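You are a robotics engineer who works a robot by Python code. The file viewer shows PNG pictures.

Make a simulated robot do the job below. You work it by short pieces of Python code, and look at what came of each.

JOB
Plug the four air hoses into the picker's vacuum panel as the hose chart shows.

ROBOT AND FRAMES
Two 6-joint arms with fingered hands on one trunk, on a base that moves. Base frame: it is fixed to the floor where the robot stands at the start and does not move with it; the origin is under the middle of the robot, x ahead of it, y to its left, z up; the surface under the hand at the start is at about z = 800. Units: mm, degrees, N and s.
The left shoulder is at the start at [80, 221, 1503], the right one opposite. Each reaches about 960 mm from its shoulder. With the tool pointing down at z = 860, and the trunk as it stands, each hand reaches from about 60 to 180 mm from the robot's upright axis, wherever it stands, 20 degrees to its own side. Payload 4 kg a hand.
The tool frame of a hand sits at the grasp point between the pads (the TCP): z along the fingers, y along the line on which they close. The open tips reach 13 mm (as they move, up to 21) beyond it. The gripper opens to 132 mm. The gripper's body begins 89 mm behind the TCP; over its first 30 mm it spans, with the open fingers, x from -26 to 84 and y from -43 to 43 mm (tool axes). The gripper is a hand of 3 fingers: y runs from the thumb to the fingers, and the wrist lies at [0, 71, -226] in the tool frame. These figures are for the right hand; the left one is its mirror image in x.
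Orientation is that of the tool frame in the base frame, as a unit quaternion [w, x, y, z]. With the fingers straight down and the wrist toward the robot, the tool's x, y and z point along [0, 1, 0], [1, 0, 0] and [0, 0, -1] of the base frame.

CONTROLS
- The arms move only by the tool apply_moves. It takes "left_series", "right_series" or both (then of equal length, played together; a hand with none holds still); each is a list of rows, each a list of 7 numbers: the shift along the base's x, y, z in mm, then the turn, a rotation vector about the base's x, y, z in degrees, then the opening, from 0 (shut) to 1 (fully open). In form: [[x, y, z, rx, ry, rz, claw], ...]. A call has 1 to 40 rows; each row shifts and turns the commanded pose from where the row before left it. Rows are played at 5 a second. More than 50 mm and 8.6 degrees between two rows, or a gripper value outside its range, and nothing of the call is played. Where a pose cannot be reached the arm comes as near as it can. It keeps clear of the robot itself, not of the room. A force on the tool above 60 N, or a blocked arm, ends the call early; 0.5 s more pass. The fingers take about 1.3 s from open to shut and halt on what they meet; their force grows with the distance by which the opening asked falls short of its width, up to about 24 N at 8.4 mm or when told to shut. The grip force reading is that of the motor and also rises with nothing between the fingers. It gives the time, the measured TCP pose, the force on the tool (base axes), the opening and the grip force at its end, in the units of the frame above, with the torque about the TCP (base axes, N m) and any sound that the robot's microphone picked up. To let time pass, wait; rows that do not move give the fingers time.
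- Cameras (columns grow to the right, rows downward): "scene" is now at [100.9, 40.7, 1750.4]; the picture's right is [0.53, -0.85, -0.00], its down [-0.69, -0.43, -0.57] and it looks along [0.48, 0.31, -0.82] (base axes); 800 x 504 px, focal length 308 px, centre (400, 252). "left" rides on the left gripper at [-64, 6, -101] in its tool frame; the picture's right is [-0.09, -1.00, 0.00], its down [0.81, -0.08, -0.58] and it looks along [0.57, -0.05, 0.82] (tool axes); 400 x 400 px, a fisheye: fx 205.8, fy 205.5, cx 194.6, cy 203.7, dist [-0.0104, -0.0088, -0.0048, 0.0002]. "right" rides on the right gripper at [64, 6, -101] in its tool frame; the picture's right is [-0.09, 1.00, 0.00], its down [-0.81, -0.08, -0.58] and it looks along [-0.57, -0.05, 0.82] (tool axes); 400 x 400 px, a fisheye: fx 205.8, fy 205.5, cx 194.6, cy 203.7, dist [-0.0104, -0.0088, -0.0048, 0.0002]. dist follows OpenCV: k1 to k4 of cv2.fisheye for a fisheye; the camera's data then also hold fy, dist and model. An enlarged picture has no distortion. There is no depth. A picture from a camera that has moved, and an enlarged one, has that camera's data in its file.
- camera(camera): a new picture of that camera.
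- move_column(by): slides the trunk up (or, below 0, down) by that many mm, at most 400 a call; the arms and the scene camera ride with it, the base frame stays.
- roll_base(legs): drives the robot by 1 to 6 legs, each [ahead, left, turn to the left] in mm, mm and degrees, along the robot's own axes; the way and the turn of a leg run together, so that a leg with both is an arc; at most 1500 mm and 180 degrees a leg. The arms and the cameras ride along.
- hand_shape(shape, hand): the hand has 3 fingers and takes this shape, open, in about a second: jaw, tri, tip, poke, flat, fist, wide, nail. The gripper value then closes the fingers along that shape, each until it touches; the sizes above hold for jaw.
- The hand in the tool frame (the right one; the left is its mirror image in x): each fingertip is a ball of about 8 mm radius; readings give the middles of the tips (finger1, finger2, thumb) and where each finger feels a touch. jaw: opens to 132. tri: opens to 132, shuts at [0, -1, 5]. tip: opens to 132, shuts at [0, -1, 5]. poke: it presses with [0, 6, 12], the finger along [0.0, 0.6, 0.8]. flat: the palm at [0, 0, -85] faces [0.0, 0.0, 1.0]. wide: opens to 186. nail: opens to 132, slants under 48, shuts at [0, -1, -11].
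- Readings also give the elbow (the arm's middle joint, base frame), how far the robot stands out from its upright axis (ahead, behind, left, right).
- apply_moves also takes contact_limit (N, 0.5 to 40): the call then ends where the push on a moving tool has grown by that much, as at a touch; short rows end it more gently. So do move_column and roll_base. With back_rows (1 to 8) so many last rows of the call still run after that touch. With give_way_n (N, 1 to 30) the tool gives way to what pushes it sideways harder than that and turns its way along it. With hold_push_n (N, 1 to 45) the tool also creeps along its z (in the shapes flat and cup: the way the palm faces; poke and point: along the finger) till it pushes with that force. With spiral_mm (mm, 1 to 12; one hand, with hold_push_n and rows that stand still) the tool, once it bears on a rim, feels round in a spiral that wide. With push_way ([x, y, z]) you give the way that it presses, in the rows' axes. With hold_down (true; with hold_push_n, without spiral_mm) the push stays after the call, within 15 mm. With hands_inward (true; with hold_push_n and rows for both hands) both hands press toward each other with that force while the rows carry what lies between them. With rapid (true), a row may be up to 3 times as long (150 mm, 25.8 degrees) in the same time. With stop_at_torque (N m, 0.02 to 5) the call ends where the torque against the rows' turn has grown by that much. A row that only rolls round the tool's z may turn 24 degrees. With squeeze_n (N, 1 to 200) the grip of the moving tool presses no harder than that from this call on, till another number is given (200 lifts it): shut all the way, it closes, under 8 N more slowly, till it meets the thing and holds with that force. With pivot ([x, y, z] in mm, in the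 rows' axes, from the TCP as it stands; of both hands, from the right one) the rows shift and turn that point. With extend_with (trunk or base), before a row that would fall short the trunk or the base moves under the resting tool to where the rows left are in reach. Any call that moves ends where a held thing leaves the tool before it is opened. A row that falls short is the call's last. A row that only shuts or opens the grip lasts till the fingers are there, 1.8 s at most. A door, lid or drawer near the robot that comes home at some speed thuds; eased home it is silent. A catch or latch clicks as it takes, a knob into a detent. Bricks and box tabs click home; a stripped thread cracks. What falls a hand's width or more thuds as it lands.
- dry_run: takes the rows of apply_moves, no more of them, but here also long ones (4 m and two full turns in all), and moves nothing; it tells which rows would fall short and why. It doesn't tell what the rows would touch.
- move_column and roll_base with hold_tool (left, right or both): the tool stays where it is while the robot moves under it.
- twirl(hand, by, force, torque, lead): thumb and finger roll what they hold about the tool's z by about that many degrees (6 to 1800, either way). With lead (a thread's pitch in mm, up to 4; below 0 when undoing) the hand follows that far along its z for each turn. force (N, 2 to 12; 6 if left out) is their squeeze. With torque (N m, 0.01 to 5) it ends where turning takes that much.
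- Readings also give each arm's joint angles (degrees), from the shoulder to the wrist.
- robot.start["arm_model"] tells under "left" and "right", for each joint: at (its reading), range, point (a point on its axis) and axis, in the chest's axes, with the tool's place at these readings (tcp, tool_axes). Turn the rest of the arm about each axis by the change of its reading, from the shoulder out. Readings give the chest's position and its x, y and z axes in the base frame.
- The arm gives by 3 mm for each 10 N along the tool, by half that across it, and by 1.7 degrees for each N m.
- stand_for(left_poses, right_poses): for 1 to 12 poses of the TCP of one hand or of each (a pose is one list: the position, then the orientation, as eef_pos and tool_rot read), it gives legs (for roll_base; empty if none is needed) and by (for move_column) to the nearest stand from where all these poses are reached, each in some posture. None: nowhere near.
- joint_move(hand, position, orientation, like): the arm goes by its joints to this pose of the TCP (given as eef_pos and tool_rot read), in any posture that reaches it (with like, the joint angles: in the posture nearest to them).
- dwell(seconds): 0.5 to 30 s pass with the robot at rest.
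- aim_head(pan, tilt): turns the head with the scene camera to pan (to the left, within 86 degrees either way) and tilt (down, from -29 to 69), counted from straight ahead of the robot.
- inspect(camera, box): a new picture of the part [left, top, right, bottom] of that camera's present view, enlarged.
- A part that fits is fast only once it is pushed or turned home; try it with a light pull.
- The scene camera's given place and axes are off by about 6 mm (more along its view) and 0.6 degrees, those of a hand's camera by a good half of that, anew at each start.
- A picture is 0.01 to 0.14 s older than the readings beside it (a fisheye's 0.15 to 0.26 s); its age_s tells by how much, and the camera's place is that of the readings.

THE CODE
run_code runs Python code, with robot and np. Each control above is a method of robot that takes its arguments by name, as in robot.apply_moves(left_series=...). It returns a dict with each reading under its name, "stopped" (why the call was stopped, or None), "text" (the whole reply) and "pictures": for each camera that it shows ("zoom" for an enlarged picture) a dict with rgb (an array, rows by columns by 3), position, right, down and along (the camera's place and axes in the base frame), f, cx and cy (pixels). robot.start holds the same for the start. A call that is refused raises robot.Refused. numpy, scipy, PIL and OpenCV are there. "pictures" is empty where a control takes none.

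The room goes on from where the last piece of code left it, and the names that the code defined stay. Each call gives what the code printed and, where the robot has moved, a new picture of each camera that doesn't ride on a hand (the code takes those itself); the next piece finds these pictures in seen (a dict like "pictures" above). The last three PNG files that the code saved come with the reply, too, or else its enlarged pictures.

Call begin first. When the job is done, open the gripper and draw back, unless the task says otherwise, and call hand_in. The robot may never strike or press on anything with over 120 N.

Request:
begin()

```text
The code runs in /workdir/runs/start0.
t: 0.0
left_eef_pos: [729.4, 219.5, 986.3]
left_tool_rot: [0.175, 0.686, 0.684, 0.175]
left_contact_force: [0.6, -0.1, 0.2]
left_torque: [0.03, 0.01, -0.03]
left_grip_width: 131.7
left_finger_force: 0.0
left_shape: jaw
left_fingertips: [[-12.6, 74.6, 4.5], [12.5, 74.2, 5.2], [-0.4, -74.6, 3.8]]
left_joint angles: [0.0, 36.5, 0.0, 59.5, 0.0, -107.2, -0.1]
left_elbow: [334.7, 218.8, 1222.9]
right_eef_pos: [668.8, -139.7, 985.6]
right_tool_rot: [-0.001, 0.708, 0.707, -0.001]
right_contact_force: [-0.2, 0.2, 0.1]
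right_torque: [0.0, 0.01, -0.02]
right_grip_width: 131.8
right_finger_force: 0.0
right_shape: jaw
right_fingertips: [[12.5, 73.3, 4.7], [-11.7, 74.3, 5.2], [-0.3, -74.5, 3.9]]
right_joint angles: [-7.0, 57.5, 0.0, 18.5, 5.0, -115.6, 7.5]
right_elbow: [414.7, -178.5, 1330.0]
trunk travel left (down, up): [-755.0, 85.0]
robot x, y, heading: [0.1, -1.3, 0.1]
stands out: [807.0, 290.0, 293.0, 300.0]
chest position: [4.8, 1.3, 1501.8]
chest axes: [[1.0, 0.0, -0.0039], [0.0, 1.0, -0.0003], [0.0039, 0.0003, 1.0]]
head pan, tilt: [32.1, 54.8]
at 0 s; pictures: scene
```

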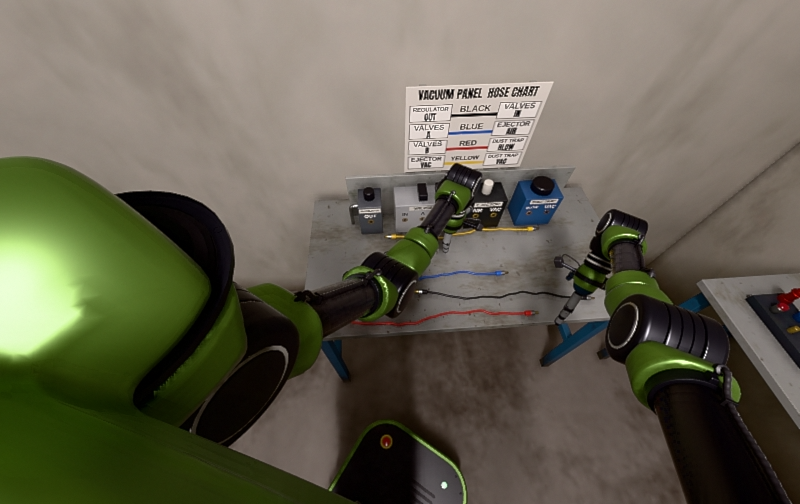

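```python
from PIL import Image
import cv2
def save(p,name):
    Image.fromarray(p['rgb']).save(name)
r=robot.inspect(camera='scene',box=[390,70,570,180]); save(r['pictures']['zoom'],'a.png')
r=robot.inspect(camera='scene',box=[335,160,585,260]); save(r['pictures']['zoom'],'b.png')
r=robot.inspect(camera='scene',box=[300,200,620,350]); save(r['pictures']['zoom'],'c.png')
print({k:v for k,v in r['pictures']['zoom'].items() if k!='rgb'}, r['pictures']['zoom']['rgb'].shape)
print(robot.start['arm_model'])
print(robot.start.keys())
```

```text
{'position': array([ 100.9,   40.7, 1750.4]), 'right': array([ 0.532 , -0.8467, -0.0019]), 'down': array([-0.6942, -0.4349, -0.5735]), 'along': array([ 0.4848,  0.3064, -0.8192]), 'f': 769.9, 'cx': 250.0, 'cy': 194.5, 'age_s': 0.027} (504, 800, 3)
{'left': {'at': [0.0, 36.49, 0.0, 59.51, -0.02, -107.19, -0.06], 'range': [[-107.0, 107.0], [-66.0, 124.0], [0.0, 0.0], [2.0, 147.0], [-164.0, 164.0], [-115.0, 115.0], [-172.0, 172.0]], 'point': [[73.7, 220.4, 104.1], [74.1, 220.4, 0.5], [141.4, 220.5, -89.7], [328.7, 220.5, -277.4], [441.7, 220.5, -303.3], [672.9, 220.5, -278.0], [659.5, 220.5, -346.8]], 'axis': [[-0.0039, -0.0003, 1.0], [0.0, -1.0, -0.0003], [0.0, 0.0, 0.0], [0.0, -1.0, -0.0003], [-0.9941, 0.0001, -0.1085], [0.0, -1.0, -0.0006], [0.1901, -0.0006, 0.9818]], 'slides': [False, False, False, False, False, False, False], 'tcp': [720.6, 220.5, -509.6], 'tool_axes': [[0.001, 1.0, 0.0004], [0.8743, -0.0011, 0.4854], [0.4854, -0.0001, -0.8743]]}, 'right': {'at': [-7.0, 57.52, 0.0, 18.48, 4.97, -115.59, 7.53], 'range': [[-107.0, 107.0], [-66.0, 124.0], [0.0, 0.0], [2.0, 147.0], [-164.0, 164.0], [-115.0, 115.0], [-172.0, 172.0]], 'point': [[73.7, -221.2, 104.0], [74.1, -221.2, 0.4], [168.6, -209.6, -59.7], [409.0, -180.2, -167.7], [505.5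, -168.3, -230.6], [729.7, -140.8, -286.0], [685.0, -140.8, -339.9]], 'axis': [[0.0039, 0.0003, -1.0], [0.1218, -0.9926, 0.0002], [0.0, 0.0, 0.0], [0.1218, -0.9926, 0.0002], [0.964, 0.1182, -0.2381], [0.1009, -0.9914, -0.0839], [-0.6382, 0.0002, -0.7698]], 'slides': [False, False, False, False, False, False, False], 'tcp': [660.3, -140.8, -512.0], 'tool_axes': [[0.0001, 1.0, 0.0002], [1.0, -0.0001, 0.0059], [0.0059, 0.0002, -1.0]]}}
dict_keys(['stopped', 'text', 't', 'left_eef_pos', 'left_tool_rot', 'left_contact_force', 'left_torque', 'left_grip_width', 'left_finger_force', 'left_shape', 'left_fingertips', 'left_joint angles', 'left_elbow', 'right_eef_pos', 'right_tool_rot', 'right_contact_force', 'right_torque', 'right_grip_width', 'right_finger_force', 'right_shape', 'right_fingertips', 'right_joint angles', 'right_elbow', 'trunk travel left (down, up)', 'robot x, y, heading', 'stands out', 'chest position', 'chest axes', 'head pan, tilt', 'pictures', 'arm_model'])
at 0 s; pictures: a.png, b.png, c.png
```

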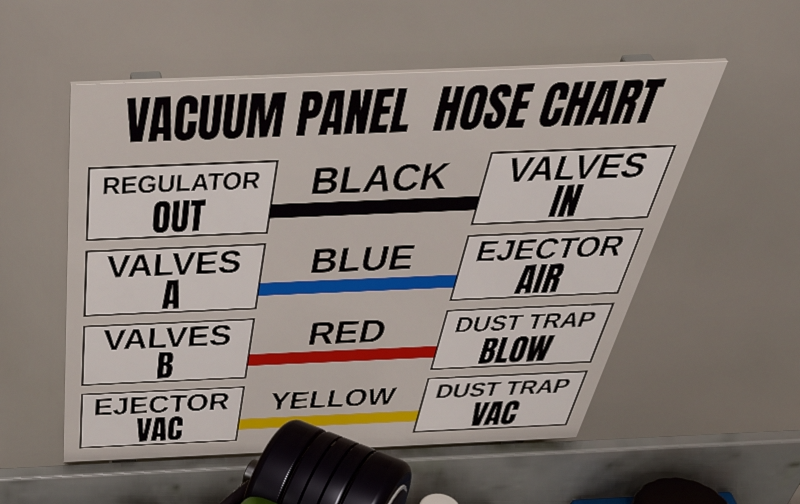

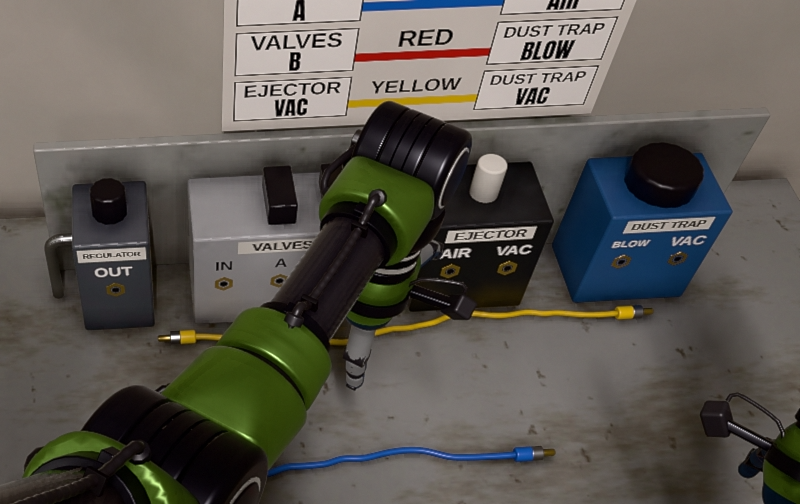

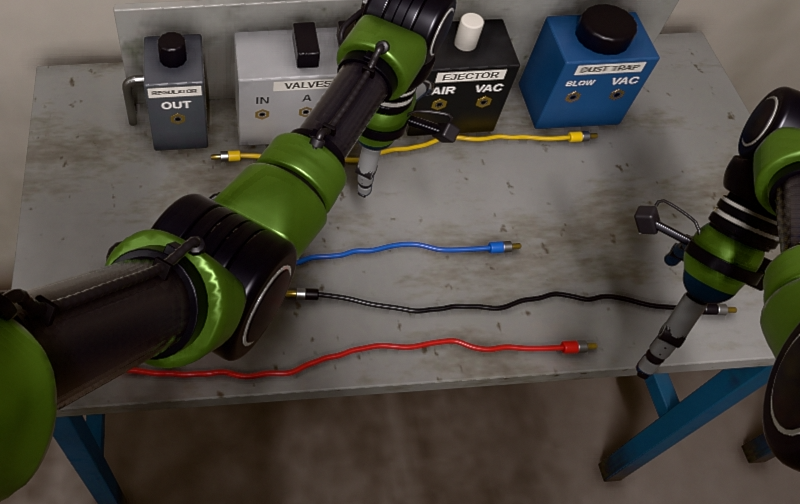

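```python
from scipy.spatial.transform import Rotation as Rot
np.set_printoptions(precision=2,suppress=True,linewidth=160)
def ray(p,u,v):
    if p.get('model') and 'fish' in str(p.get('model')):
        K=np.array([[p['f'],0,p['cx']],[0,p['fy'],p['cy']],[0,0,1.]])
        x,y=cv2.fisheye.undistortPoints(np.array([[[u,v]]],float),K,np.array(p['dist'],float))[0,0]
    else:
        x=(u-p['cx'])/p['f'];y=(v-p['cy'])/p.get('fy',p['f'])
    d=np.array(p['right'])*x+np.array(p['down'])*y+np.array(p['along'])
    return np.array(p['position'],float),d/np.linalg.norm(d)
def hit(p,u,v,z=800):
    o,d=ray(p,u,v); return o+d*(z-o[2])/d[2]
def proj(p,X):
    d=np.array(X,float)-p['position']; c=np.array([d@p['right'],d@p['down'],d@p['along']])
    if p.get('model') and 'fish' in str(p.get('model')):
        r=np.hypot(c[0],c[1]);th=np.arctan2(r,c[2]);k=p['dist']
        td=th*(1+k[0]*th**2+k[1]*th**4+k[2]*th**6+k[3]*th**8)
        return np.array([p['cx']+p['f']*td*c[0]/r,p['cy']+p['fy']*td*c[1]/r])
    return np.array([p['cx']+p['f']*c[0]/c[2],p['cy']+p.get('fy',p['f'])*c[1]/c[2]])
def tri(rays):
    A=np.zeros((3,3));b=np.zeros(3)
    for o,d in rays:
        M=np.eye(3)-np.outer(d,d);A+=M;b+=M@o
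    X=np.linalg.solve(A,b)
    return X,[float(np.linalg.norm(np.cross(X-o,d))) for o,d in rays]
pc=r['pictures']['zoom']; p0=pc
for n,uv in dict(tbl_fl=(60,415),tbl_fr=(770,358),tbl_bl=(37,66),tbl_br=(702,33),regL=(153,150),regR=(207,148),dustL=(536,128),dustR=(630,126),yelL=(232,156),yelR=(577,137),blueR=(498,247),blkL=(311,294),blkR=(712,309),redR=(571,347),redL=(130,372)).items():
    print(n,hit(pc,*uv))
a=robot.camera(camera='left')['pictures']['left'];b=robot.camera(camera='right')['pictures']['right']
print({k:v for k,v in a.items() if k!='rgb'})
Image.fromarray(np.hstack([a['rgb'],b['rgb']])).resize((1600,800),Image.LANCZOS).save('a.png')
```

```text
tbl_fl [250.46 418.54 800.  ]
tbl_fr [ 803.6  -320.21  800.  ]
tbl_bl [697.05 846.86 800.  ]
tbl_br [1380.86  -94.34  800.  ]
regL [654.7 570.7 800. ]
regR [703.05 501.03 800.  ]
dustL [1016.78   77.01  800.  ]
dustR [1100.77  -49.27  800.  ]
yelL [710.56 459.04 800.  ]
yelR [1033.48   15.34  800.  ]
blueR [774.57  45.13 800.  ]
blkL [565.99 235.48 800.  ]
blkR [ 836.34 -238.83  800.  ]
redR [680.25 -94.46 800.  ]
redL [342.55 378.55 800.  ]
{'position': array([ 685.6,  157.5, 1079.2]), 'right': array([-0.88, -0.09, -0.48]), 'down': array([-0.34,  0.81,  0.47]), 'along': array([ 0.34,  0.57, -0.74]), 'f': 205.8, 'cx': 194.6, 'cy': 203.7, 'fy': 205.5, 'dist': array([-0.01, -0.01, -0.  ,  0.  ]), 'model': 'fisheye', 'age_s': 0.193}
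at 0 s; pictures: a.png
```

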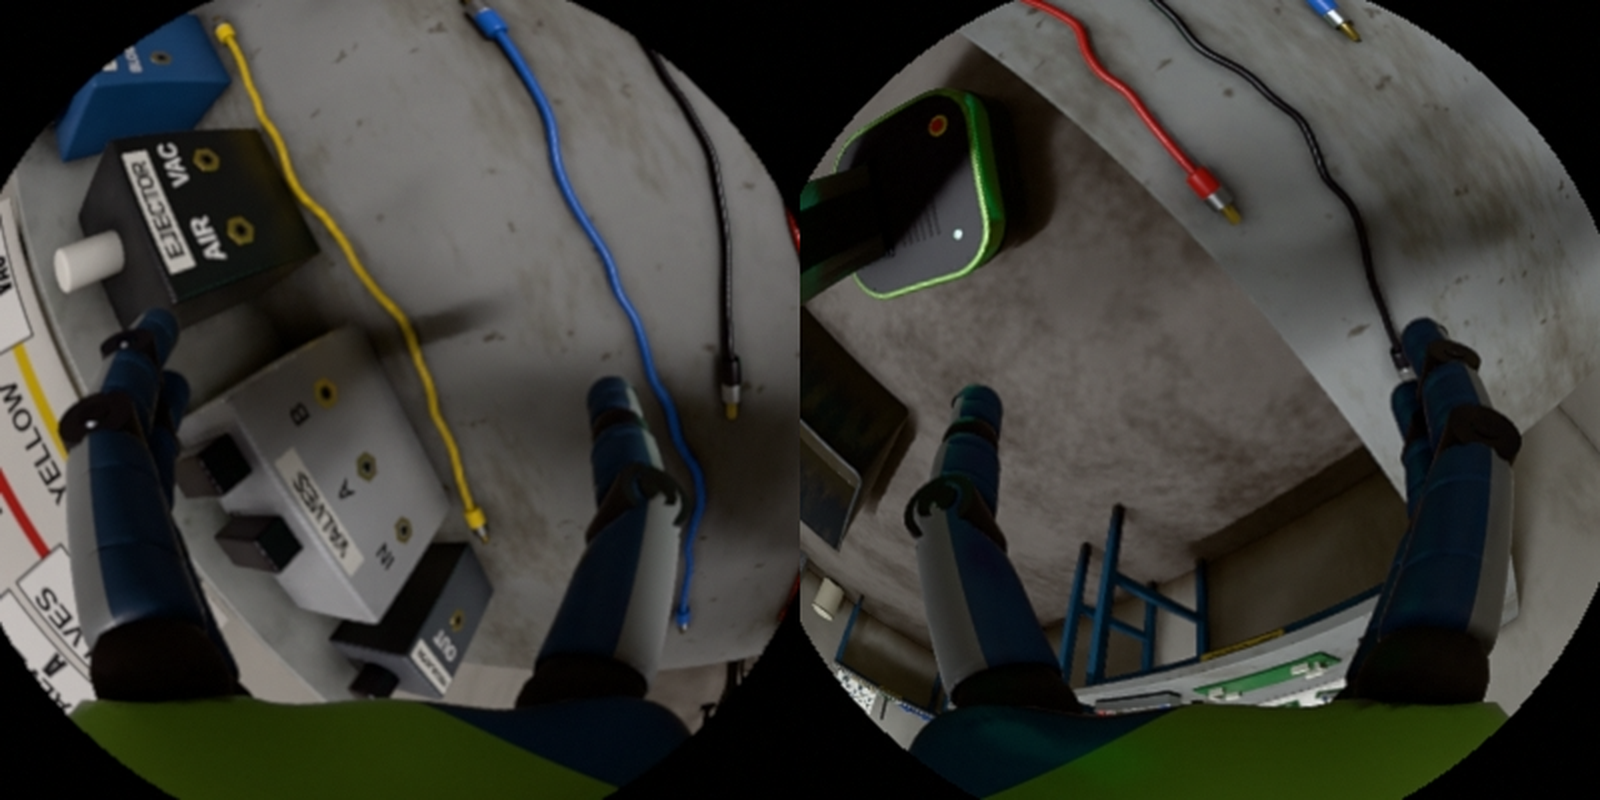

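```python
def q2R(q): return Rot.from_quat([q[1],q[2],q[3],q[0]]).as_matrix()
def R2q(R):
    q=Rot.from_matrix(R).as_quat(); return [float(q[3]),float(q[0]),float(q[1]),float(q[2])]
S=dict(robot.start)
def upd(r):
    for k,v in r.items():
        if k not in('pictures',): S[k]=v
    return r
rowsL=[[-30,10,20,0,0,0,1]]*7
rowsR=[[-25,-12,20,0,0,0,1]]*7
print(robot.dry_run(left_series=rowsL,right_series=rowsR)['text'])
r=upd(robot.apply_moves(left_series=rowsL,right_series=rowsR)); print(r['text'])
ims=[]
for pan,tilt in [(-60,55),(0,60),(70,55)]:
    upd(robot.aim_head(pan=pan,tilt=tilt)); p=robot.camera(camera='scene')['pictures']['scene']; ims.append(p)
for i,p in enumerate(ims): save(p,f'{"abc"[i]}.png')
upd(robot.aim_head(pan=15,tilt=50));
```

```text
left hand would fall short: row 2, 3, 4, 5, 6, 7 (row 2: joint 5 at its end (1 is at the shoulder); short by 29.0 mm and 0.0 degrees; no clear posture reaches the last pose from here; it does with the base 0.0 mm ahead and -450.0 to the left; it does with the tool turned by [0.0, -30.0, 0.0] degrees about the base axes; with extend_with the robot looks for a place from which the rows are in reach)
right hand would fall short: row 1, 2, 3, 4, 5, 6, 7 (row 1: joint 5 at its end (1 is at the shoulder); short by 34.0 mm and 0.0 degrees; no clear posture reaches the last pose from here; with extend_with the robot looks for a place from which the rows are in reach)
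left fingertips at the last pose, as now bent (base frame): [[584.0, 279.0, 1159.0], [584.0, 303.0, 1159.0], [453.0, 291.0, 1089.0]]
right fingertips at the last pose, as now bent (base frame): [[563.0, -213.0, 1122.0], [563.0, -237.0, 1122.0], [414.0, -225.0, 1123.0]]
t: 1.5
left_eef_pos: [697.7, 231.2, 1008.1]
left_tool_rot: [0.174, 0.685, 0.685, 0.174]
left_contact_force: [0.0, -0.9, 1.2]
left_torque: [-0.01, 0.02, -0.03]
left_grip_width: 131.7
left_finger_force: 0.1
left_shape: jaw
left_fingertips: [[-12.6, 74.6, 4.5], [12.5, 74.2, 5.2], [-0.4, -74.6, 3.8]]
left_joint angles: [1.1, 30.9, 0.0, 72.5, -0.2, -114.6, -1.2]
left_elbow: [305.3, 226.1, 1201.6]
right_eef_pos: [666.8, -140.8, 986.6]
right_tool_rot: [-0.001, 0.708, 0.707, -0.002]
right_contact_force: [0.8, -0.5, -0.2]
right_torque: [0.0, -0.03, -0.02]
right_grip_width: 131.8
right_finger_force: 0.1
right_shape: jaw
right_fingertips: [[12.5, 73.3, 4.7], [-11.7, 74.3, 5.2], [-0.3, -74.5, 3.9]]
right_joint angles: [-7.0, 57.3, 0.0, 19.1, 5.0, -116.0, 7.6]
right_elbow: [414.7, -177.8, 1329.2]
right hand out of reach, approached as far as the arm can: row 1 (row 1: joint 5 at its end (1 is at the shoulder); short by 33.0 mm and 0.0 degrees)
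left joints allow a turn about the tool's z of: [170.0, -170.0]
right joints allow a turn about the tool's z of: [10.0, -20.0]
trunk travel left (down, up): [-755.0, 85.0]
robot x, y, heading: [0.1, -1.3, 0.1]
stands out: [797.0, 290.0, 294.0, 300.0]
chest position: [4.3, 1.4, 1501.8]
chest axes: [[1.0, 0.0, -0.0036], [0.0, 1.0, -0.0003], [0.0036, 0.0003, 1.0]]
head pan, tilt: [32.1, 54.8]
at 9 s; pictures: scene, a.png, b.png, c.png
```

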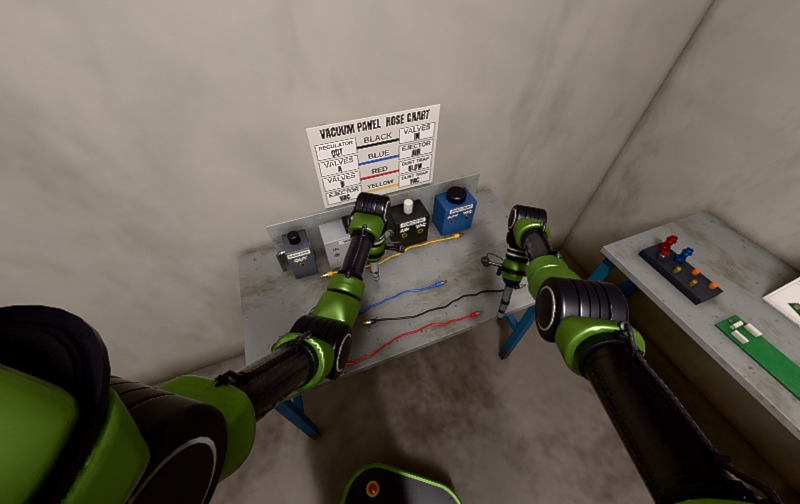

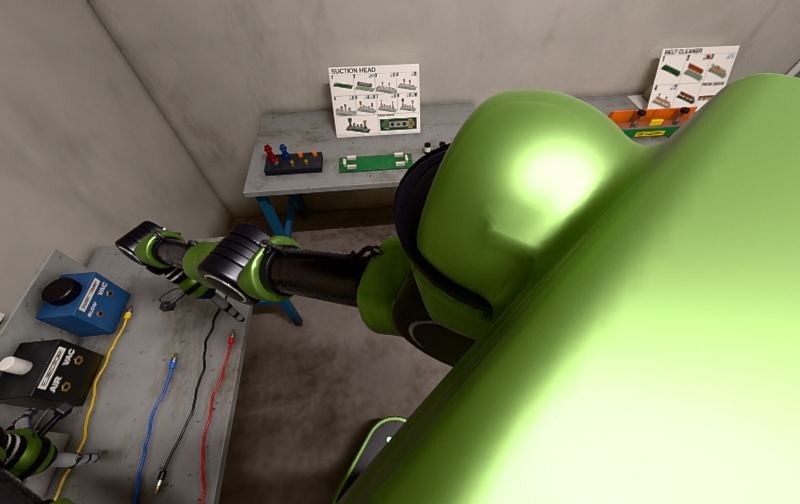

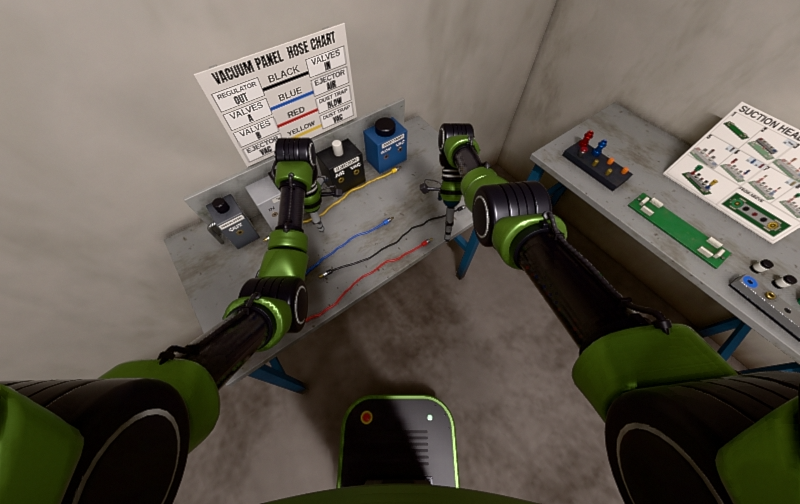

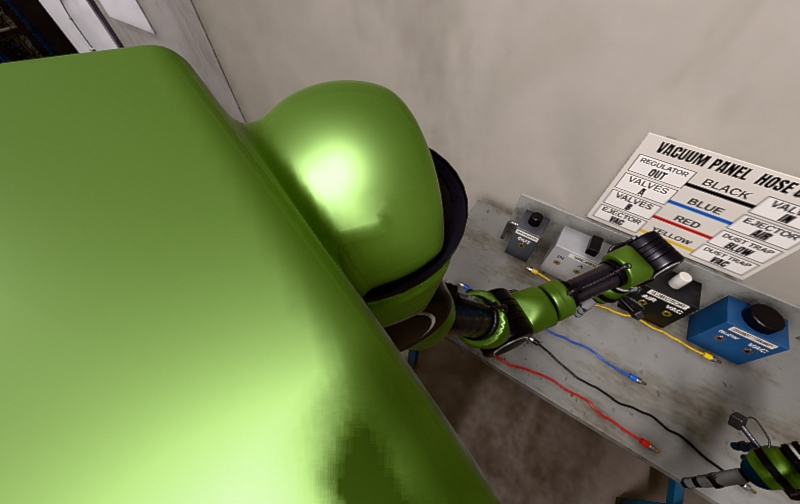

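```python
AM=robot.start['arm_model']
from scipy.optimize import least_squares
def rv(a,deg):
    a=np.array(a,float);n=np.linalg.norm(a)
    if n==0: return np.eye(3)
    a=a/n;t=np.radians(deg);K=np.array([[0,-a[2],a[1]],[a[2],0,-a[0]],[-a[1],a[0],0]])
    return np.eye(3)+np.sin(t)*K+(1-np.cos(t))*K@K
def fk_c(h,q,pts=False):
    m=AM[h];R=np.eye(3);t=np.zeros(3);P=[]
    for i in range(7):
        p=np.array(m['point'][i]);P.append(R@p+t)
        if i==2: continue
        Ri=rv(m['axis'][i],q[i]-m['at'][i]);t=t+R@(p-Ri@p);R=R@Ri
    T=R@np.array(m['tcp'])+t;RR=R@np.array(m['tool_axes']).T
    return (T,RR,P) if pts else (T,RR)
def chest(): return np.array(S['chest position']),np.array(S['chest axes']).T
def fk(h,q):
    c,A=chest();T,R=fk_c(h,q);return c+A@T,A@R
for h in('left','right'):
    T,R=fk(h,S[h+'_joint angles']);print(T,S[h+'_eef_pos'],np.degrees(Rot.from_matrix(R.T@q2R(S[h+'_tool_rot'])).as_rotvec()))
IDX=[0,1,3,4,5,6]
def ik_c(h,T,R,q0,margin=0):
    rg=np.array(AM[h]['range'])[IDX]
    def f(x):
        q=np.zeros(7);q[IDX]=x;t,r=fk_c(h,q)
        return np.r_[(t-T),200*Rot.from_matrix(r@R.T).as_rotvec()]
    x0=np.clip(np.array(q0,float)[IDX],rg[:,0]+margin+.1,rg[:,1]-margin-.1)
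    s=least_squares(f,x0,bounds=(rg[:,0]+margin,rg[:,1]-margin),max_nfev=60)
    q=np.zeros(7);q[IDX]=s.x
    return q,np.linalg.norm(s.fun)
def ik_all(h,T,R,n=12,seed=0):
    rng=np.random.default_rng(seed);out=[]
    for k in range(n):
        q0=[rng.uniform(-40,40),rng.uniform(0,70),0,rng.uniform(30,110),rng.uniform(-150,150),rng.uniform(-100,100),rng.uniform(-160,160)]
        q,e=ik_c(h,T,R,q0)
        if e<1 and not any(np.abs(q-o).max()<3 for o in out): out.append(q)
    return out
R0=np.array([[0,1,0],[1,0,0],[0,0,-1.]]).T
def Rz(d): return rv([0,0,1],d)
def Rx(d): return rv([1,0,0],d)
def Ry(d): return rv([0,1,0],d)
import time;t0=time.time()
for zc in (1500,1350,1200):
  for x in (450,600,750):
    for yaw in (0,90,180,-90):
        sols=ik_all('right',np.array([x,-150,830-zc]),Rz(yaw)@R0,n=6)
        print(zc,x,yaw,[np.round(s[IDX]).astype(int).tolist() for s in sols])
print(time.time()-t0)
```

```text
[ 692.05  232.46 1010.96] [697.6, 231.4, 1008.2] [ 0.3   0.05 -0.01]
[ 662.48 -139.45  987.87] [667.0, -141.2, 986.2] [ 0.25 -0.12  0.13]
1500 450 0 []
1500 450 90 [[-21, 4, 80, 143, 98, 110], [-21, 4, 80, -37, -98, -70]]
1500 450 180 []
1500 450 -90 [[0, 0, 84, -140, 86, -93], [0, 0, 84, 40, -86, 87]]
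1500 600 0 []
1500 600 90 [[-15, 33, 38, 141, 84, 114], [-15, 33, 38, -39, -84, -66]]
1500 600 180 []
1500 600 -90 [[0, 27, 47, -139, 78, -100]]
1500 750 0 []
1500 750 90 []
1500 750 180 []
1500 750 -90 []
1350 450 0 []
1350 450 90 []
1350 450 180 []
1350 450 -90 [[0, 0, 109, 42, -105, 103], [0, 0, 109, -138, 105, -77]]
1350 600 0 []
1350 600 90 [[-15, 26, 74, 139, 108, 95], [-15, 26, 74, -41, -108, -85]]
1350 600 180 []
1350 600 -90 [[0, 23, 79, -139, 99, -82]]
1350 750 0 []
1350 750 90 []
1350 750 180 []
1350 750 -90 []
1200 450 0 []
1200 450 90 []
1200 450 180 []
1200 450 -90 []
1200 600 0 []
1200 600 90 []
1200 600 180 []
1200 600 -90 []
1200 750 0 []
1200 750 90 [[-12, 61, 36, 140, 103, 95], [-12, 61, 36, -40, -103, -85]]
1200 750 180 []
1200 750 -90 [[0, 56, 45, -139, 99, -83]]
16.885985851287842
at 9 s; pictures: none, as the robot has not moved
```

```python
GR={'left':1.0,'right':1.0}
def pose(h): return np.array(S[h+'_eef_pos'],float),q2R(S[h+'_tool_rot'])
def nrows(h,T,R,step,astep,start=None):
    T0,R0_=start if start else pose(h)
    d=np.array(T)-T0; w=np.degrees(Rot.from_matrix(R@R0_.T).as_rotvec())
    return d,w,int(max(1,np.ceil(np.linalg.norm(d)/step),np.ceil(np.linalg.norm(w)/astep)))
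def mkrows(tg,step=30,astep=6,g=None):
    dd={h:nrows(h,T,R if R is not None else pose(h)[1],step,astep) for h,(T,R) in tg.items()}
    n=max(v[2] for v in dd.values()); kw={}
    for h,(d,w,_) in dd.items():
        if g and h in g: GR[h]=g[h]
        kw[h+'_series']=[[*map(float,d/n),*map(float,w/n),float(GR[h])]]*n
    return kw
def brief(r,hs=('left','right')):
    for h in hs:
        print(h,'pos',r[h+'_eef_pos'],'F',r[h+'_contact_force'],'Tq',r[h+'_torque'],'w',r[h+'_grip_width'],'gf',r[h+'_finger_force'],'q',np.round(r[h+'_joint angles']).astype(int).tolist())
    if r.get('stopped'): print('STOPPED',r['stopped'])
    for l in r['text'].split('\n'):
        if any(k in l for k in('short','sound','heard','click','thud','reach','touch','blocked','left the','went')): print('  >',l)
def go(tg,step=30,astep=6,g=None,check=True,quiet=False,**kw):
    rows=mkrows(tg,step,astep,g)
    if check:
        t=robot.dry_run(**rows)['text']
        if 'would fall short' in t:
            print('DRY:',t); raise RuntimeError('not reachable')
    r=upd(robot.apply_moves(**rows,**kw))
    if not quiet: brief(r,tg.keys())
    return r
Rt=Ry(-55)@R0
go({'left':([690,260,1080],Rt),'right':([690,-200,1060],Rt)})
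go({'left':([560,300,1120],Rt),'right':([560,-300,1120],Rt)})
print(S['text'])
```

```text
DRY: right hand would fall short: row 1, 2, 3, 4, 5, 6, 7, 8, 9, 10 (row 1: joint 5 at its end (1 is at the shoulder); short by 10.0 mm and 5.0 degrees; another posture of the arm reaches the last pose; with extend_with the robot looks for a place from which the rows are in reach)
left fingertips at the last pose, as now bent (base frame): [[735.0, 248.0, 1138.0], [735.0, 272.0, 1138.0], [649.0, 260.0, 1016.0]]
right fingertips at the last pose, as now bent (base frame): [[733.0, -188.0, 1120.0], [733.0, -212.0, 1120.0], [647.0, -201.0, 998.0]]
Traceback (most recent call last):
  File "code5", line 30, in <module>
    go({'left':([690,260,1080],Rt),'right':([690,-200,1060],Rt)})
    ~~^^^^^^^^^^^^^^^^^^^^^^^^^^^^^^^^^^^^^^^^^^^^^^^^^^^^^^^^^^^
  File "code5", line 25, in go
    print('DRY:',t); raise RuntimeError('not reachable')
                     ^^^^^^^^^^^^^^^^^^^^^^^^^^^^^^^^^^^
RuntimeError: not reachable
at 9 s; pictures: scene
```

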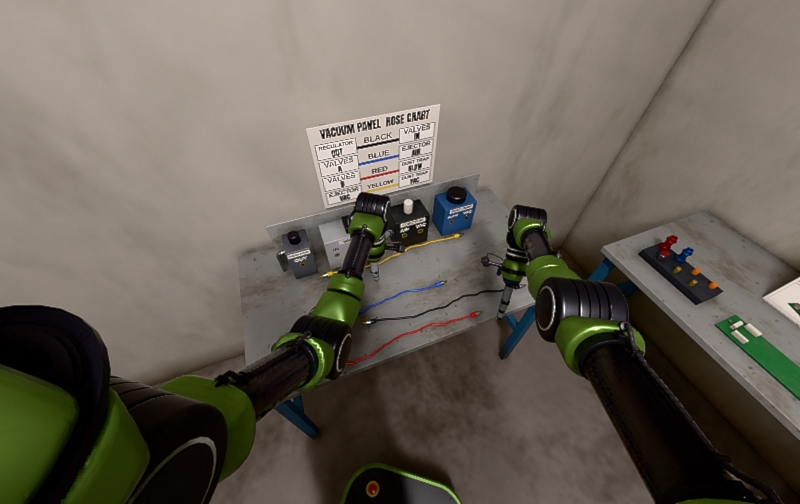

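```python
for rows in ([[20,0,0,0,-6,0,1]]*6,[[10,0,0,0,-6,0,1]]*6,[[0,0,0,0,-6,0,1]]*6,[[15,0,10,0,-6,0,1]]*6):
    print(rows[0],robot.dry_run(right_series=rows)['text'])
```

```text
[20, 0, 0, 0, -6, 0, 1] every row is in reach
right fingertips at the last pose, as now bent (base frame): [[846.0, -129.0, 1027.0], [846.0, -153.0, 1027.0], [725.0, -141.0, 941.0]]
[10, 0, 0, 0, -6, 0, 1] right hand would fall short: row 1, 2, 3, 4, 5 (row 1: joint 5 at its end (1 is at the shoulder); short by 8.0 mm and 5.0 degrees; another posture of the arm reaches the last pose; with extend_with the robot looks for a place from which the rows are in reach)
right fingertips at the last pose, as now bent (base frame): [[786.0, -129.0, 1027.0], [786.0, -153.0, 1027.0], [665.0, -141.0, 941.0]]
[0, 0, 0, 0, -6, 0, 1] right hand would fall short: row 1, 2, 3, 4, 5, 6 (row 1: joint 5 at its end (1 is at the shoulder); short by 1.0 mm and 6.0 degrees; another posture of the arm reaches the last pose; with extend_with the robot looks for a place from which the rows are in reach)
right fingertips at the last pose, as now bent (base frame): [[726.0, -129.0, 1027.0], [726.0, -153.0, 1027.0], [605.0, -141.0, 941.0]]
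[15, 0, 10, 0, -6, 0, 1] right hand would fall short: row 1, 2, 3, 4, 5, 6 (row 1: joint 5 at its end (1 is at the shoulder); short by 15.0 mm and 5.0 degrees; another posture of the arm reaches the last pose; with extend_with the robot looks for a place from which the rows are in reach)
right fingertips at the last pose, as now bent (base frame): [[816.0, -129.0, 1087.0], [816.0, -153.0, 1087.0], [695.0, -141.0, 1001.0]]
at 9 s; pictures: scene
```

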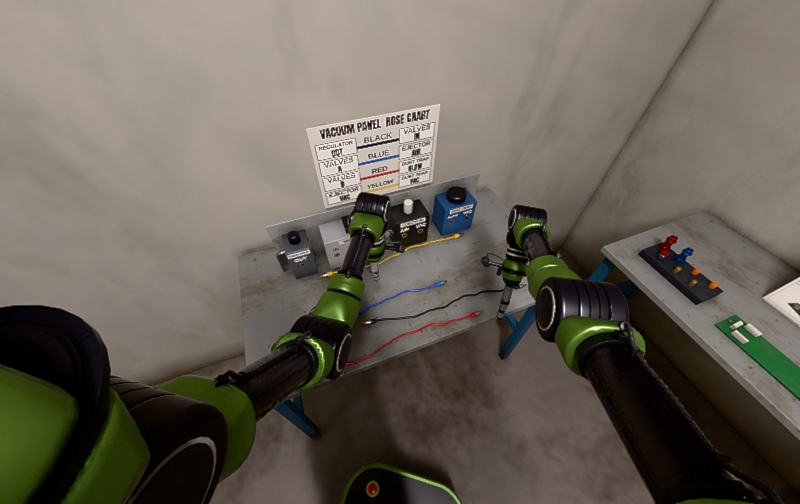

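```python
def jpath(h,q1,n):
    q0=np.array(S[h+'_joint angles']);q1=np.array(q1,float)
    P=[fk(h,q0+(q1-q0)*k/n) for k in range(n+1)]
    return P
def rows_from(P,g):
    return [[*map(float,P[k+1][0]-P[k][0]),*map(float,np.degrees(Rot.from_matrix(P[k+1][1]@P[k][1].T).as_rotvec())),float(g)] for k in range(len(P)-1)]
qL=[15,5,0,100,0,-80,0];qR=[-15,5,0,100,0,-80,0]
qR=[15,5,0,100,0,-80,0]
for h,q in(('left',qL),('right',qR)):
    P=jpath(h,q,20)
    print(h,[np.round(p[0]).tolist() for p in P[::4]],P[-1][1][:,2])
```

```text
left [[692.0, 232.0, 1011.0], [691.0, 262.0, 1001.0], [686.0, 292.0, 998.0], [677.0, 321.0, 1001.0], [663.0, 348.0, 1010.0], [644.0, 373.0, 1024.0]] [ 0.88  0.23 -0.42]
right [[662.0, -139.0, 988.0], [693.0, -185.0, 953.0], [708.0, -235.0, 938.0], [704.0, -285.0, 945.0], [683.0, -332.0, 974.0], [644.0, -371.0, 1024.0]] [ 0.88 -0.23 -0.42]
at 9 s; pictures: none, as the robot has not moved
```

```python
def gojoint(qs,n=20,g=None,check=True):
    kw={}
    for h,q in qs.items():
        if g and h in g: GR[h]=g[h]
        P=jpath(h,q,n); kw[h+'_series']=rows_from(P,GR[h])
        print(h,[np.round(p[0]).tolist() for p in P[::max(1,n//4)]])
    if check:
        t=robot.dry_run(**kw)['text']
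        if 'would fall short' in t: print(t); raise RuntimeError
    r=upd(robot.apply_moves(**kw));brief(r,qs.keys());return r
r=gojoint({'left':[20,-10,0,115,0,-80,0],'right':[20,-10,0,115,0,-80,0]},24)
print(r['stands out'],r['left_elbow'],r['right_elbow'])
```

```text
left [[692.0, 232.0, 1011.0], [668.0, 281.0, 988.0], [632.0, 324.0, 982.0], [588.0, 360.0, 992.0], [537.0, 388.0, 1019.0]]
right [[662.0, -139.0, 988.0], [682.0, -211.0, 928.0], [665.0, -283.0, 912.0], [614.0, -344.0, 941.0], [536.0, -386.0, 1018.0]]
left pos [541.2, 387.4, 1015.9] F [0.9, 0.0, 0.6] Tq [-0.02, 0.02, -0.02] w 131.7 gf 0.0 q [20, -10, 0, 114, 0, -80, 0]
right pos [536.2, -388.2, 1017.2] F [0.3, 0.4, -0.4] Tq [-0.01, -0.01, 0.0] w 131.8 gf 0.2 q [20, -10, 0, 115, 0, -80, 0]
[591.0, 290.0, 421.0, 422.0] [55.8, 211.3, 1127.0] [54.3, -211.7, 1127.4]
at 15 s; pictures: scene
```

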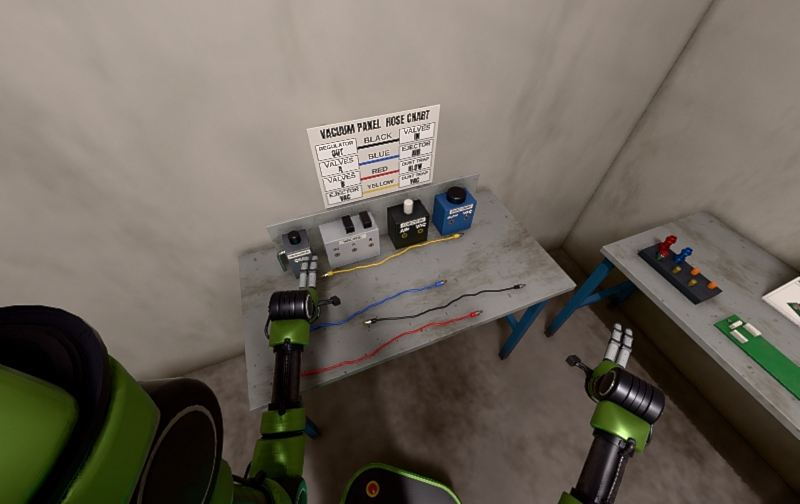

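```python
def zoom(cam,box): return robot.inspect(camera=cam,box=[int(round(x)) for x in box])['pictures']['zoom']
z0a=zoom('scene',[270,190,410,290]);z0b=zoom('scene',[370,175,500,265])
r=upd(robot.roll_base(legs=[[0,0,36.7],[0,-260,0]]));print(r['text'])
upd(robot.aim_head(pan=0,tilt=52))
save(z0a,'a.png');save(z0b,'b.png')
```

```text
t: 19.1
left_eef_pos: [365.0, 417.8, 1016.3]
left_tool_rot: [0.155, 0.247, 0.808, 0.513]
left_contact_force: [0.9, -0.9, -0.9]
left_torque: [0.0, 0.0, 0.04]
left_grip_width: 131.7
left_finger_force: 0.1
left_shape: jaw
left_fingertips: [[-12.6, 74.6, 4.5], [12.5, 74.2, 5.2], [-0.4, -74.6, 3.8]]
left_joint angles: [19.7, -9.7, 0.0, 114.4, -0.2, -80.0, 0.4]
left_elbow: [75.6, -7.8, 1127.1]
right_eef_pos: [817.0, -211.5, 1017.1]
right_tool_rot: [0.322, 0.509, 0.674, 0.428]
right_contact_force: [-0.1, -0.3, -0.6]
right_torque: [0.01, 0.02, 0.06]
right_grip_width: 131.8
right_finger_force: 0.2
right_shape: jaw
right_fingertips: [[12.5, 73.3, 4.7], [-11.7, 74.3, 5.2], [-0.3, -74.5, 3.9]]
right_joint angles: [20.3, -10.3, 0.0, 115.2, 0.2, -80.0, -0.2]
right_elbow: [318.8, -352.6, 1126.6]
trunk travel left (down, up): [-755.0, 85.0]
robot x, y, heading: [155.4, -214.9, 36.0]
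stands out: [591.0, 290.0, 420.0, 423.0]
chest position: [157.4, -213.0, 1502.1]
chest axes: [[0.808, 0.5892, -0.0013], [-0.5892, 0.808, 0.0011], [0.0017, -0.0001, 1.0]]
head pan, tilt: [15.0, 49.9]
at 20 s; pictures: scene, a.png, b.png
```

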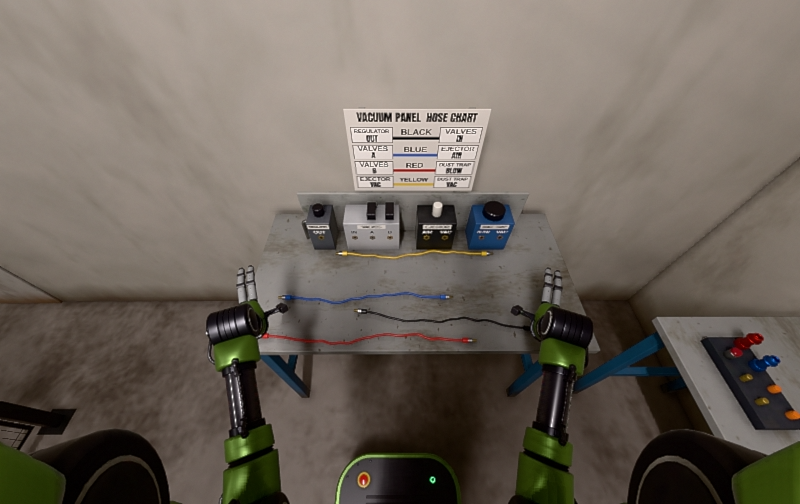

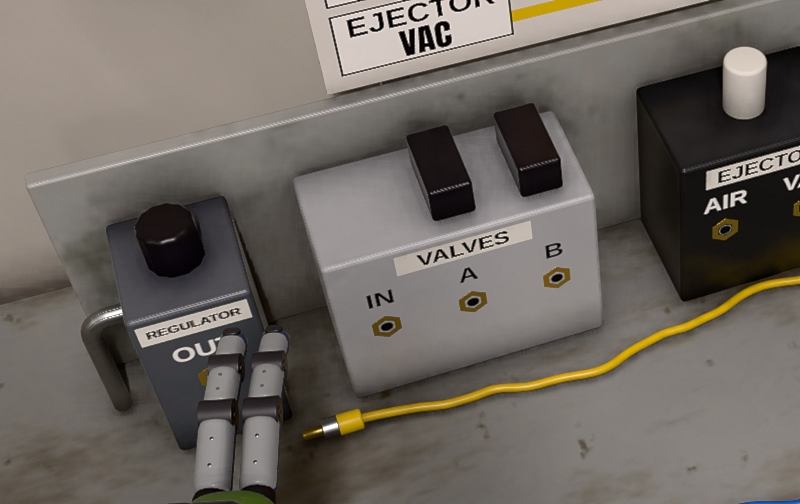

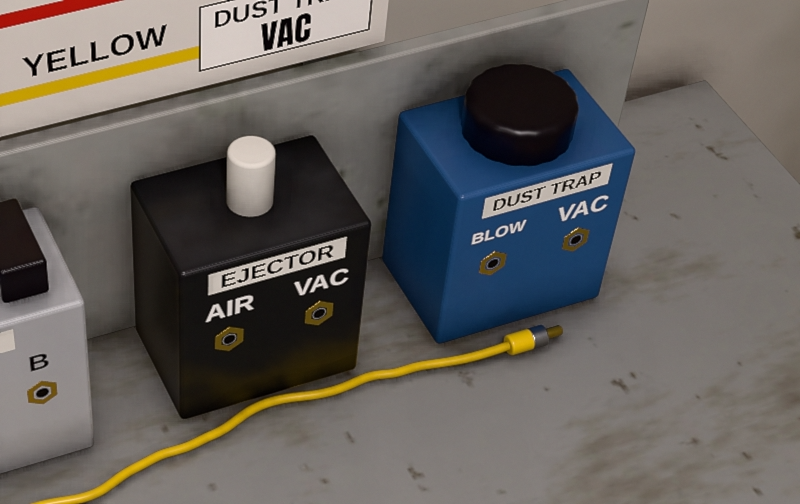

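```python
z1a=zoom('scene',[290,190,420,272]);z1b=zoom('scene',[400,190,530,272]);z1c=zoom('scene',[240,230,560,370])
save(z1a,'a.png');save(z1b,'b.png');save(z1c,'c.png')
print({k:v for k,v in z1a.items() if k!='rgb'})
```

```text
{'position': array([ 244.7, -147. , 1754.3]), 'right': array([ 0.59, -0.81,  0.  ]), 'down': array([-0.64, -0.47, -0.61]), 'along': array([ 0.5 ,  0.36, -0.79]), 'f': 1892.7, 'cx': 676.6, 'cy': 381.1, 'age_s': 0.025}
at 20 s; pictures: a.png, b.png, c.png
```

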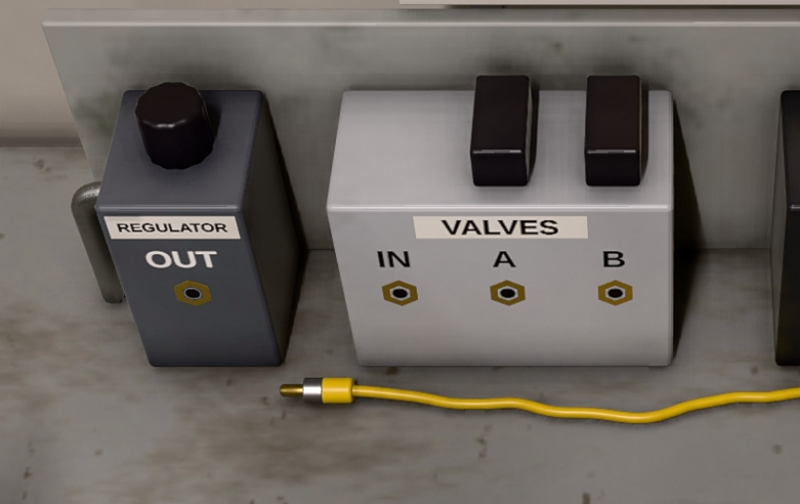

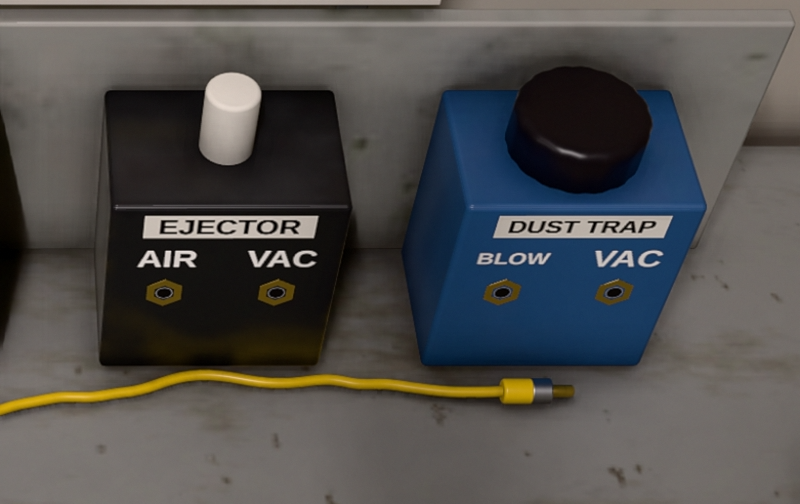

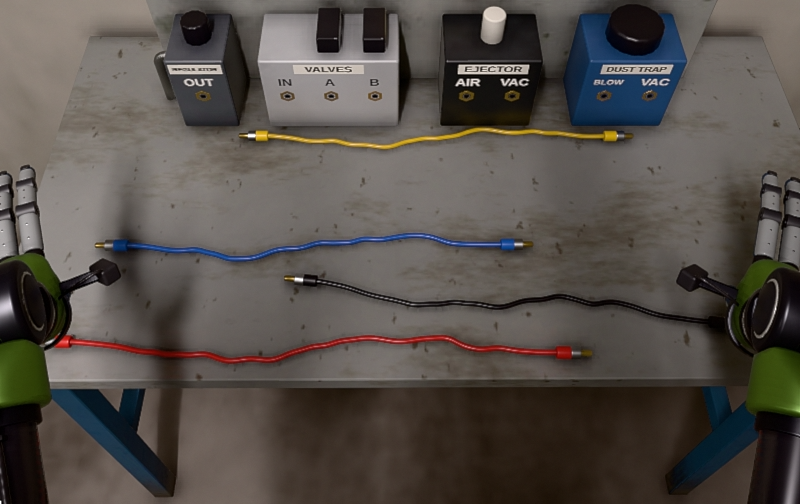

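```python
obs={'IN':((z0a,386,326),(z1a,400,293)),'A':((z0a,473,301),(z1a,507.5,293)),'B':((z0a,557,277.5),(z1a,615,293)),
'AIR':((z0b,229.5,339),(z1b,163.5,293)),'EVAC':((z0b,319,313),(z1b,275.5,293)),'BLOW':((z0b,492.5,263),(z1b,501.5,293)),'DVAC':((z0b,576,239),(z1b,614,293)),
'ejBL':((z0b,183,417),(z1b,101,365)),'dustBL':((z0b,440,343),(z1b,422,365)),'dustBR':((z0b,598,296),(z1b,638,365)),'valBL':((z0a,357,396),(z1a,359,365)),'valBR':((z0a,602,325),(z1a,673,365)),
'ejTL':((z0b,181,273),(z1b,114,207)),'dustTR':((z0b,633,149),(z1b,706,207)),'yelL':((z0a,350,422),(z1a,338,391)),'yelR':((z0b,520,343),(z1b,517,391))}
HD=36.3
def W2T(X): return Rz(-HD)@np.array(X,float)
def T2W(X): return Rz(HD)@np.array(X,float)
PT={}
for k,o in obs.items():
    X,e=tri([ray(*a) for a in o]);PT[k]=W2T(X);print(k,W2T(X),np.round(e,1))
print('robot',W2T([*S['robot x, y, heading'][:2],0]))
for n,(p,u,v) in dict(yelLtip=(z1a,280,391),yelLs1=(z1a,304,391),yelLs2=(z1a,322,391),yelLs3=(z1a,354,391),top=(z1a,338,378),bot=(z1a,338,404),blueL=(z1c,121,245),blueR=(z1c,508,244),blkL=(z1c,311,280),blkR=(z1c,715,322),redL=(z1c,63,342),redR=(z1c,564,353)).items(): print(n,W2T(hit(p,u,v,808)))
for n,(p,u,v) in dict(f1=(z1c,100,381),f2=(z1c,700,380),ej=(z1b,101,365),d=(z1b,638,365),reg=(z1a,152,365)).items(): print(n,W2T(hit(p,u,v,800)))
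```

```text
IN [866.1  -95.55 870.71] [0.8 0.8]
A [ 863.67 -161.82  873.47] [0.9 0.9]
B [ 863.63 -227.56  873.09] [0.7 0.7]
AIR [ 863.94 -365.07  872.35] [0.8 0.8]
EVAC [ 864.22 -433.73  872.09] [0.9 0.9]
BLOW [ 865.66 -572.84  870.34] [1.2 1.2]
DVAC [ 865.26 -641.76  870.73] [1.3 1.3]
ejBL [ 863.94 -329.7   802.33] [1.4 1.4]
dustBL [ 859.23 -534.32  806.7 ] [0.8 0.8]
dustBR [ 869.25 -677.77  793.93] [1. 1.]
valBL [863.96 -61.63 802.99] [1.2 1.2]
valBR [ 874.64 -262.93  788.27] [0.9 0.9]
ejTL [ 869.   -331.54  944.24] [1.1 1.1]
dustTR [ 874.11 -680.47  938.13] [1.3 1.3]
yelL [840.62 -51.01 805.22] [0.7 0.7]
yelR [ 841.11 -592.86  802.36] [0.5 0.5]
robot [  -1.92 -265.11    0.  ]
yelLtip [837.66 -15.19 808.  ]
yelLs1 [837.62 -30.32 808.  ]
yelLs2 [837.59 -41.67 808.  ]
yelLs3 [837.54 -61.84 808.  ]
top [847.95 -50.64 808.  ]
bot [827.28 -52.86 808.  ]
blueL [646.08 125.01 808.  ]
blueR [ 646.25 -415.72  808.  ]
blkL [ 591.52 -144.07  808.  ]
blkR [ 529.69 -675.77  808.  ]
redL [504.63 168.39 808.  ]
redR [ 488.32 -473.    808.  ]
f1 [456.7  112.05 800.  ]
f2 [ 455.99 -640.82  800.  ]
ej [ 864.04 -329.86  800.  ]
d [ 863.13 -674.91  800.  ]
reg [865.1   71.81 800.  ]
at 20 s; pictures: none, as the robot has not moved
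```

```python
def grip(h,g,n=1,**kw):
    GR[h]=g
    return upd(robot.apply_moves(**{h+'_series':[[0,0,0,0,0,0,float(g)]]*n},**kw))
ims=[]
for sh in('jaw','tri','tip','nail'):
    upd(robot.hand_shape(shape=sh,hand='right'))
    for g in(0.3,0.12,0.0):
        r=grip('right',g,2);print(sh,g,r['right_grip_width'],r['right_fingertips'],r['right_finger_force'])
        if g==0.12: ims.append(robot.camera(camera='right')['pictures']['right']['rgb'])
    grip('right',1.0)
Image.fromarray(np.vstack([np.hstack(ims[:2]),np.hstack(ims[2:])])).resize((1200,1200),Image.LANCZOS).save('a.png')
```

```text
jaw 0.3 38.1 [[12.3, 26.8, 4.8], [-12.5, 26.9, 5.3], [0.3, -28.7, 3.5]] 0.0
jaw 0.12 14.2 [[12.1, 16.9, 5.3], [-12.9, 15.8, 4.1], [-0.2, -17.2, 4.2]] 0.1
jaw 0.0 0.1 [[11.9, 2.4, 4.2], [-11.5, 3.0, 4.6], [0.4, -0.2, 0.9]] 24.3
tri 0.3 38.3 [[12.6, 26.8, 5.2], [-12.2, 26.7, 5.3], [0.0, -27.9, 3.7]] 0.1
tri 0.12 16.0 [[11.5, 14.7, 4.7], [-12.4, 14.6, 4.7], [0.6, -16.3, 3.7]] 0.1
tri 0.0 0.1 [[11.8, 3.3, 3.3], [-12.0, 2.8, 2.5], [-0.1, 0.4, 0.9]] 23.6
tip 0.3 39.7 [[12.3, 26.7, 4.8], [-11.3, 27.5, 5.7], [-0.1, -29.1, 3.8]] 0.0
tip 0.12 15.7 [[11.9, 15.0, 4.5], [-12.3, 14.8, 5.6], [-0.1, -16.5, 4.3]] 0.0
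tip 0.0 0.0 [[12.2, 1.9, 2.9], [-12.0, 1.9, 3.4], [-0.2, 0.1, 0.5]] 24.1
nail 0.3 40.5 [[12.2, 27.8, -10.5], [-12.1, 28.0, -11.3], [-0.1, -28.8, -11.5]] 0.1
nail 0.12 16.2 [[12.0, 15.9, -11.7], [-11.9, 16.3, -11.6], [-0.1, -17.2, -12.2]] 0.1
nail 0.0 0.1 [[13.0, 3.1, -11.6], [-12.4, 3.6, -12.2], [-0.4, -1.8, -13.9]] 23.9
at 49 s; pictures: scene, a.png
```

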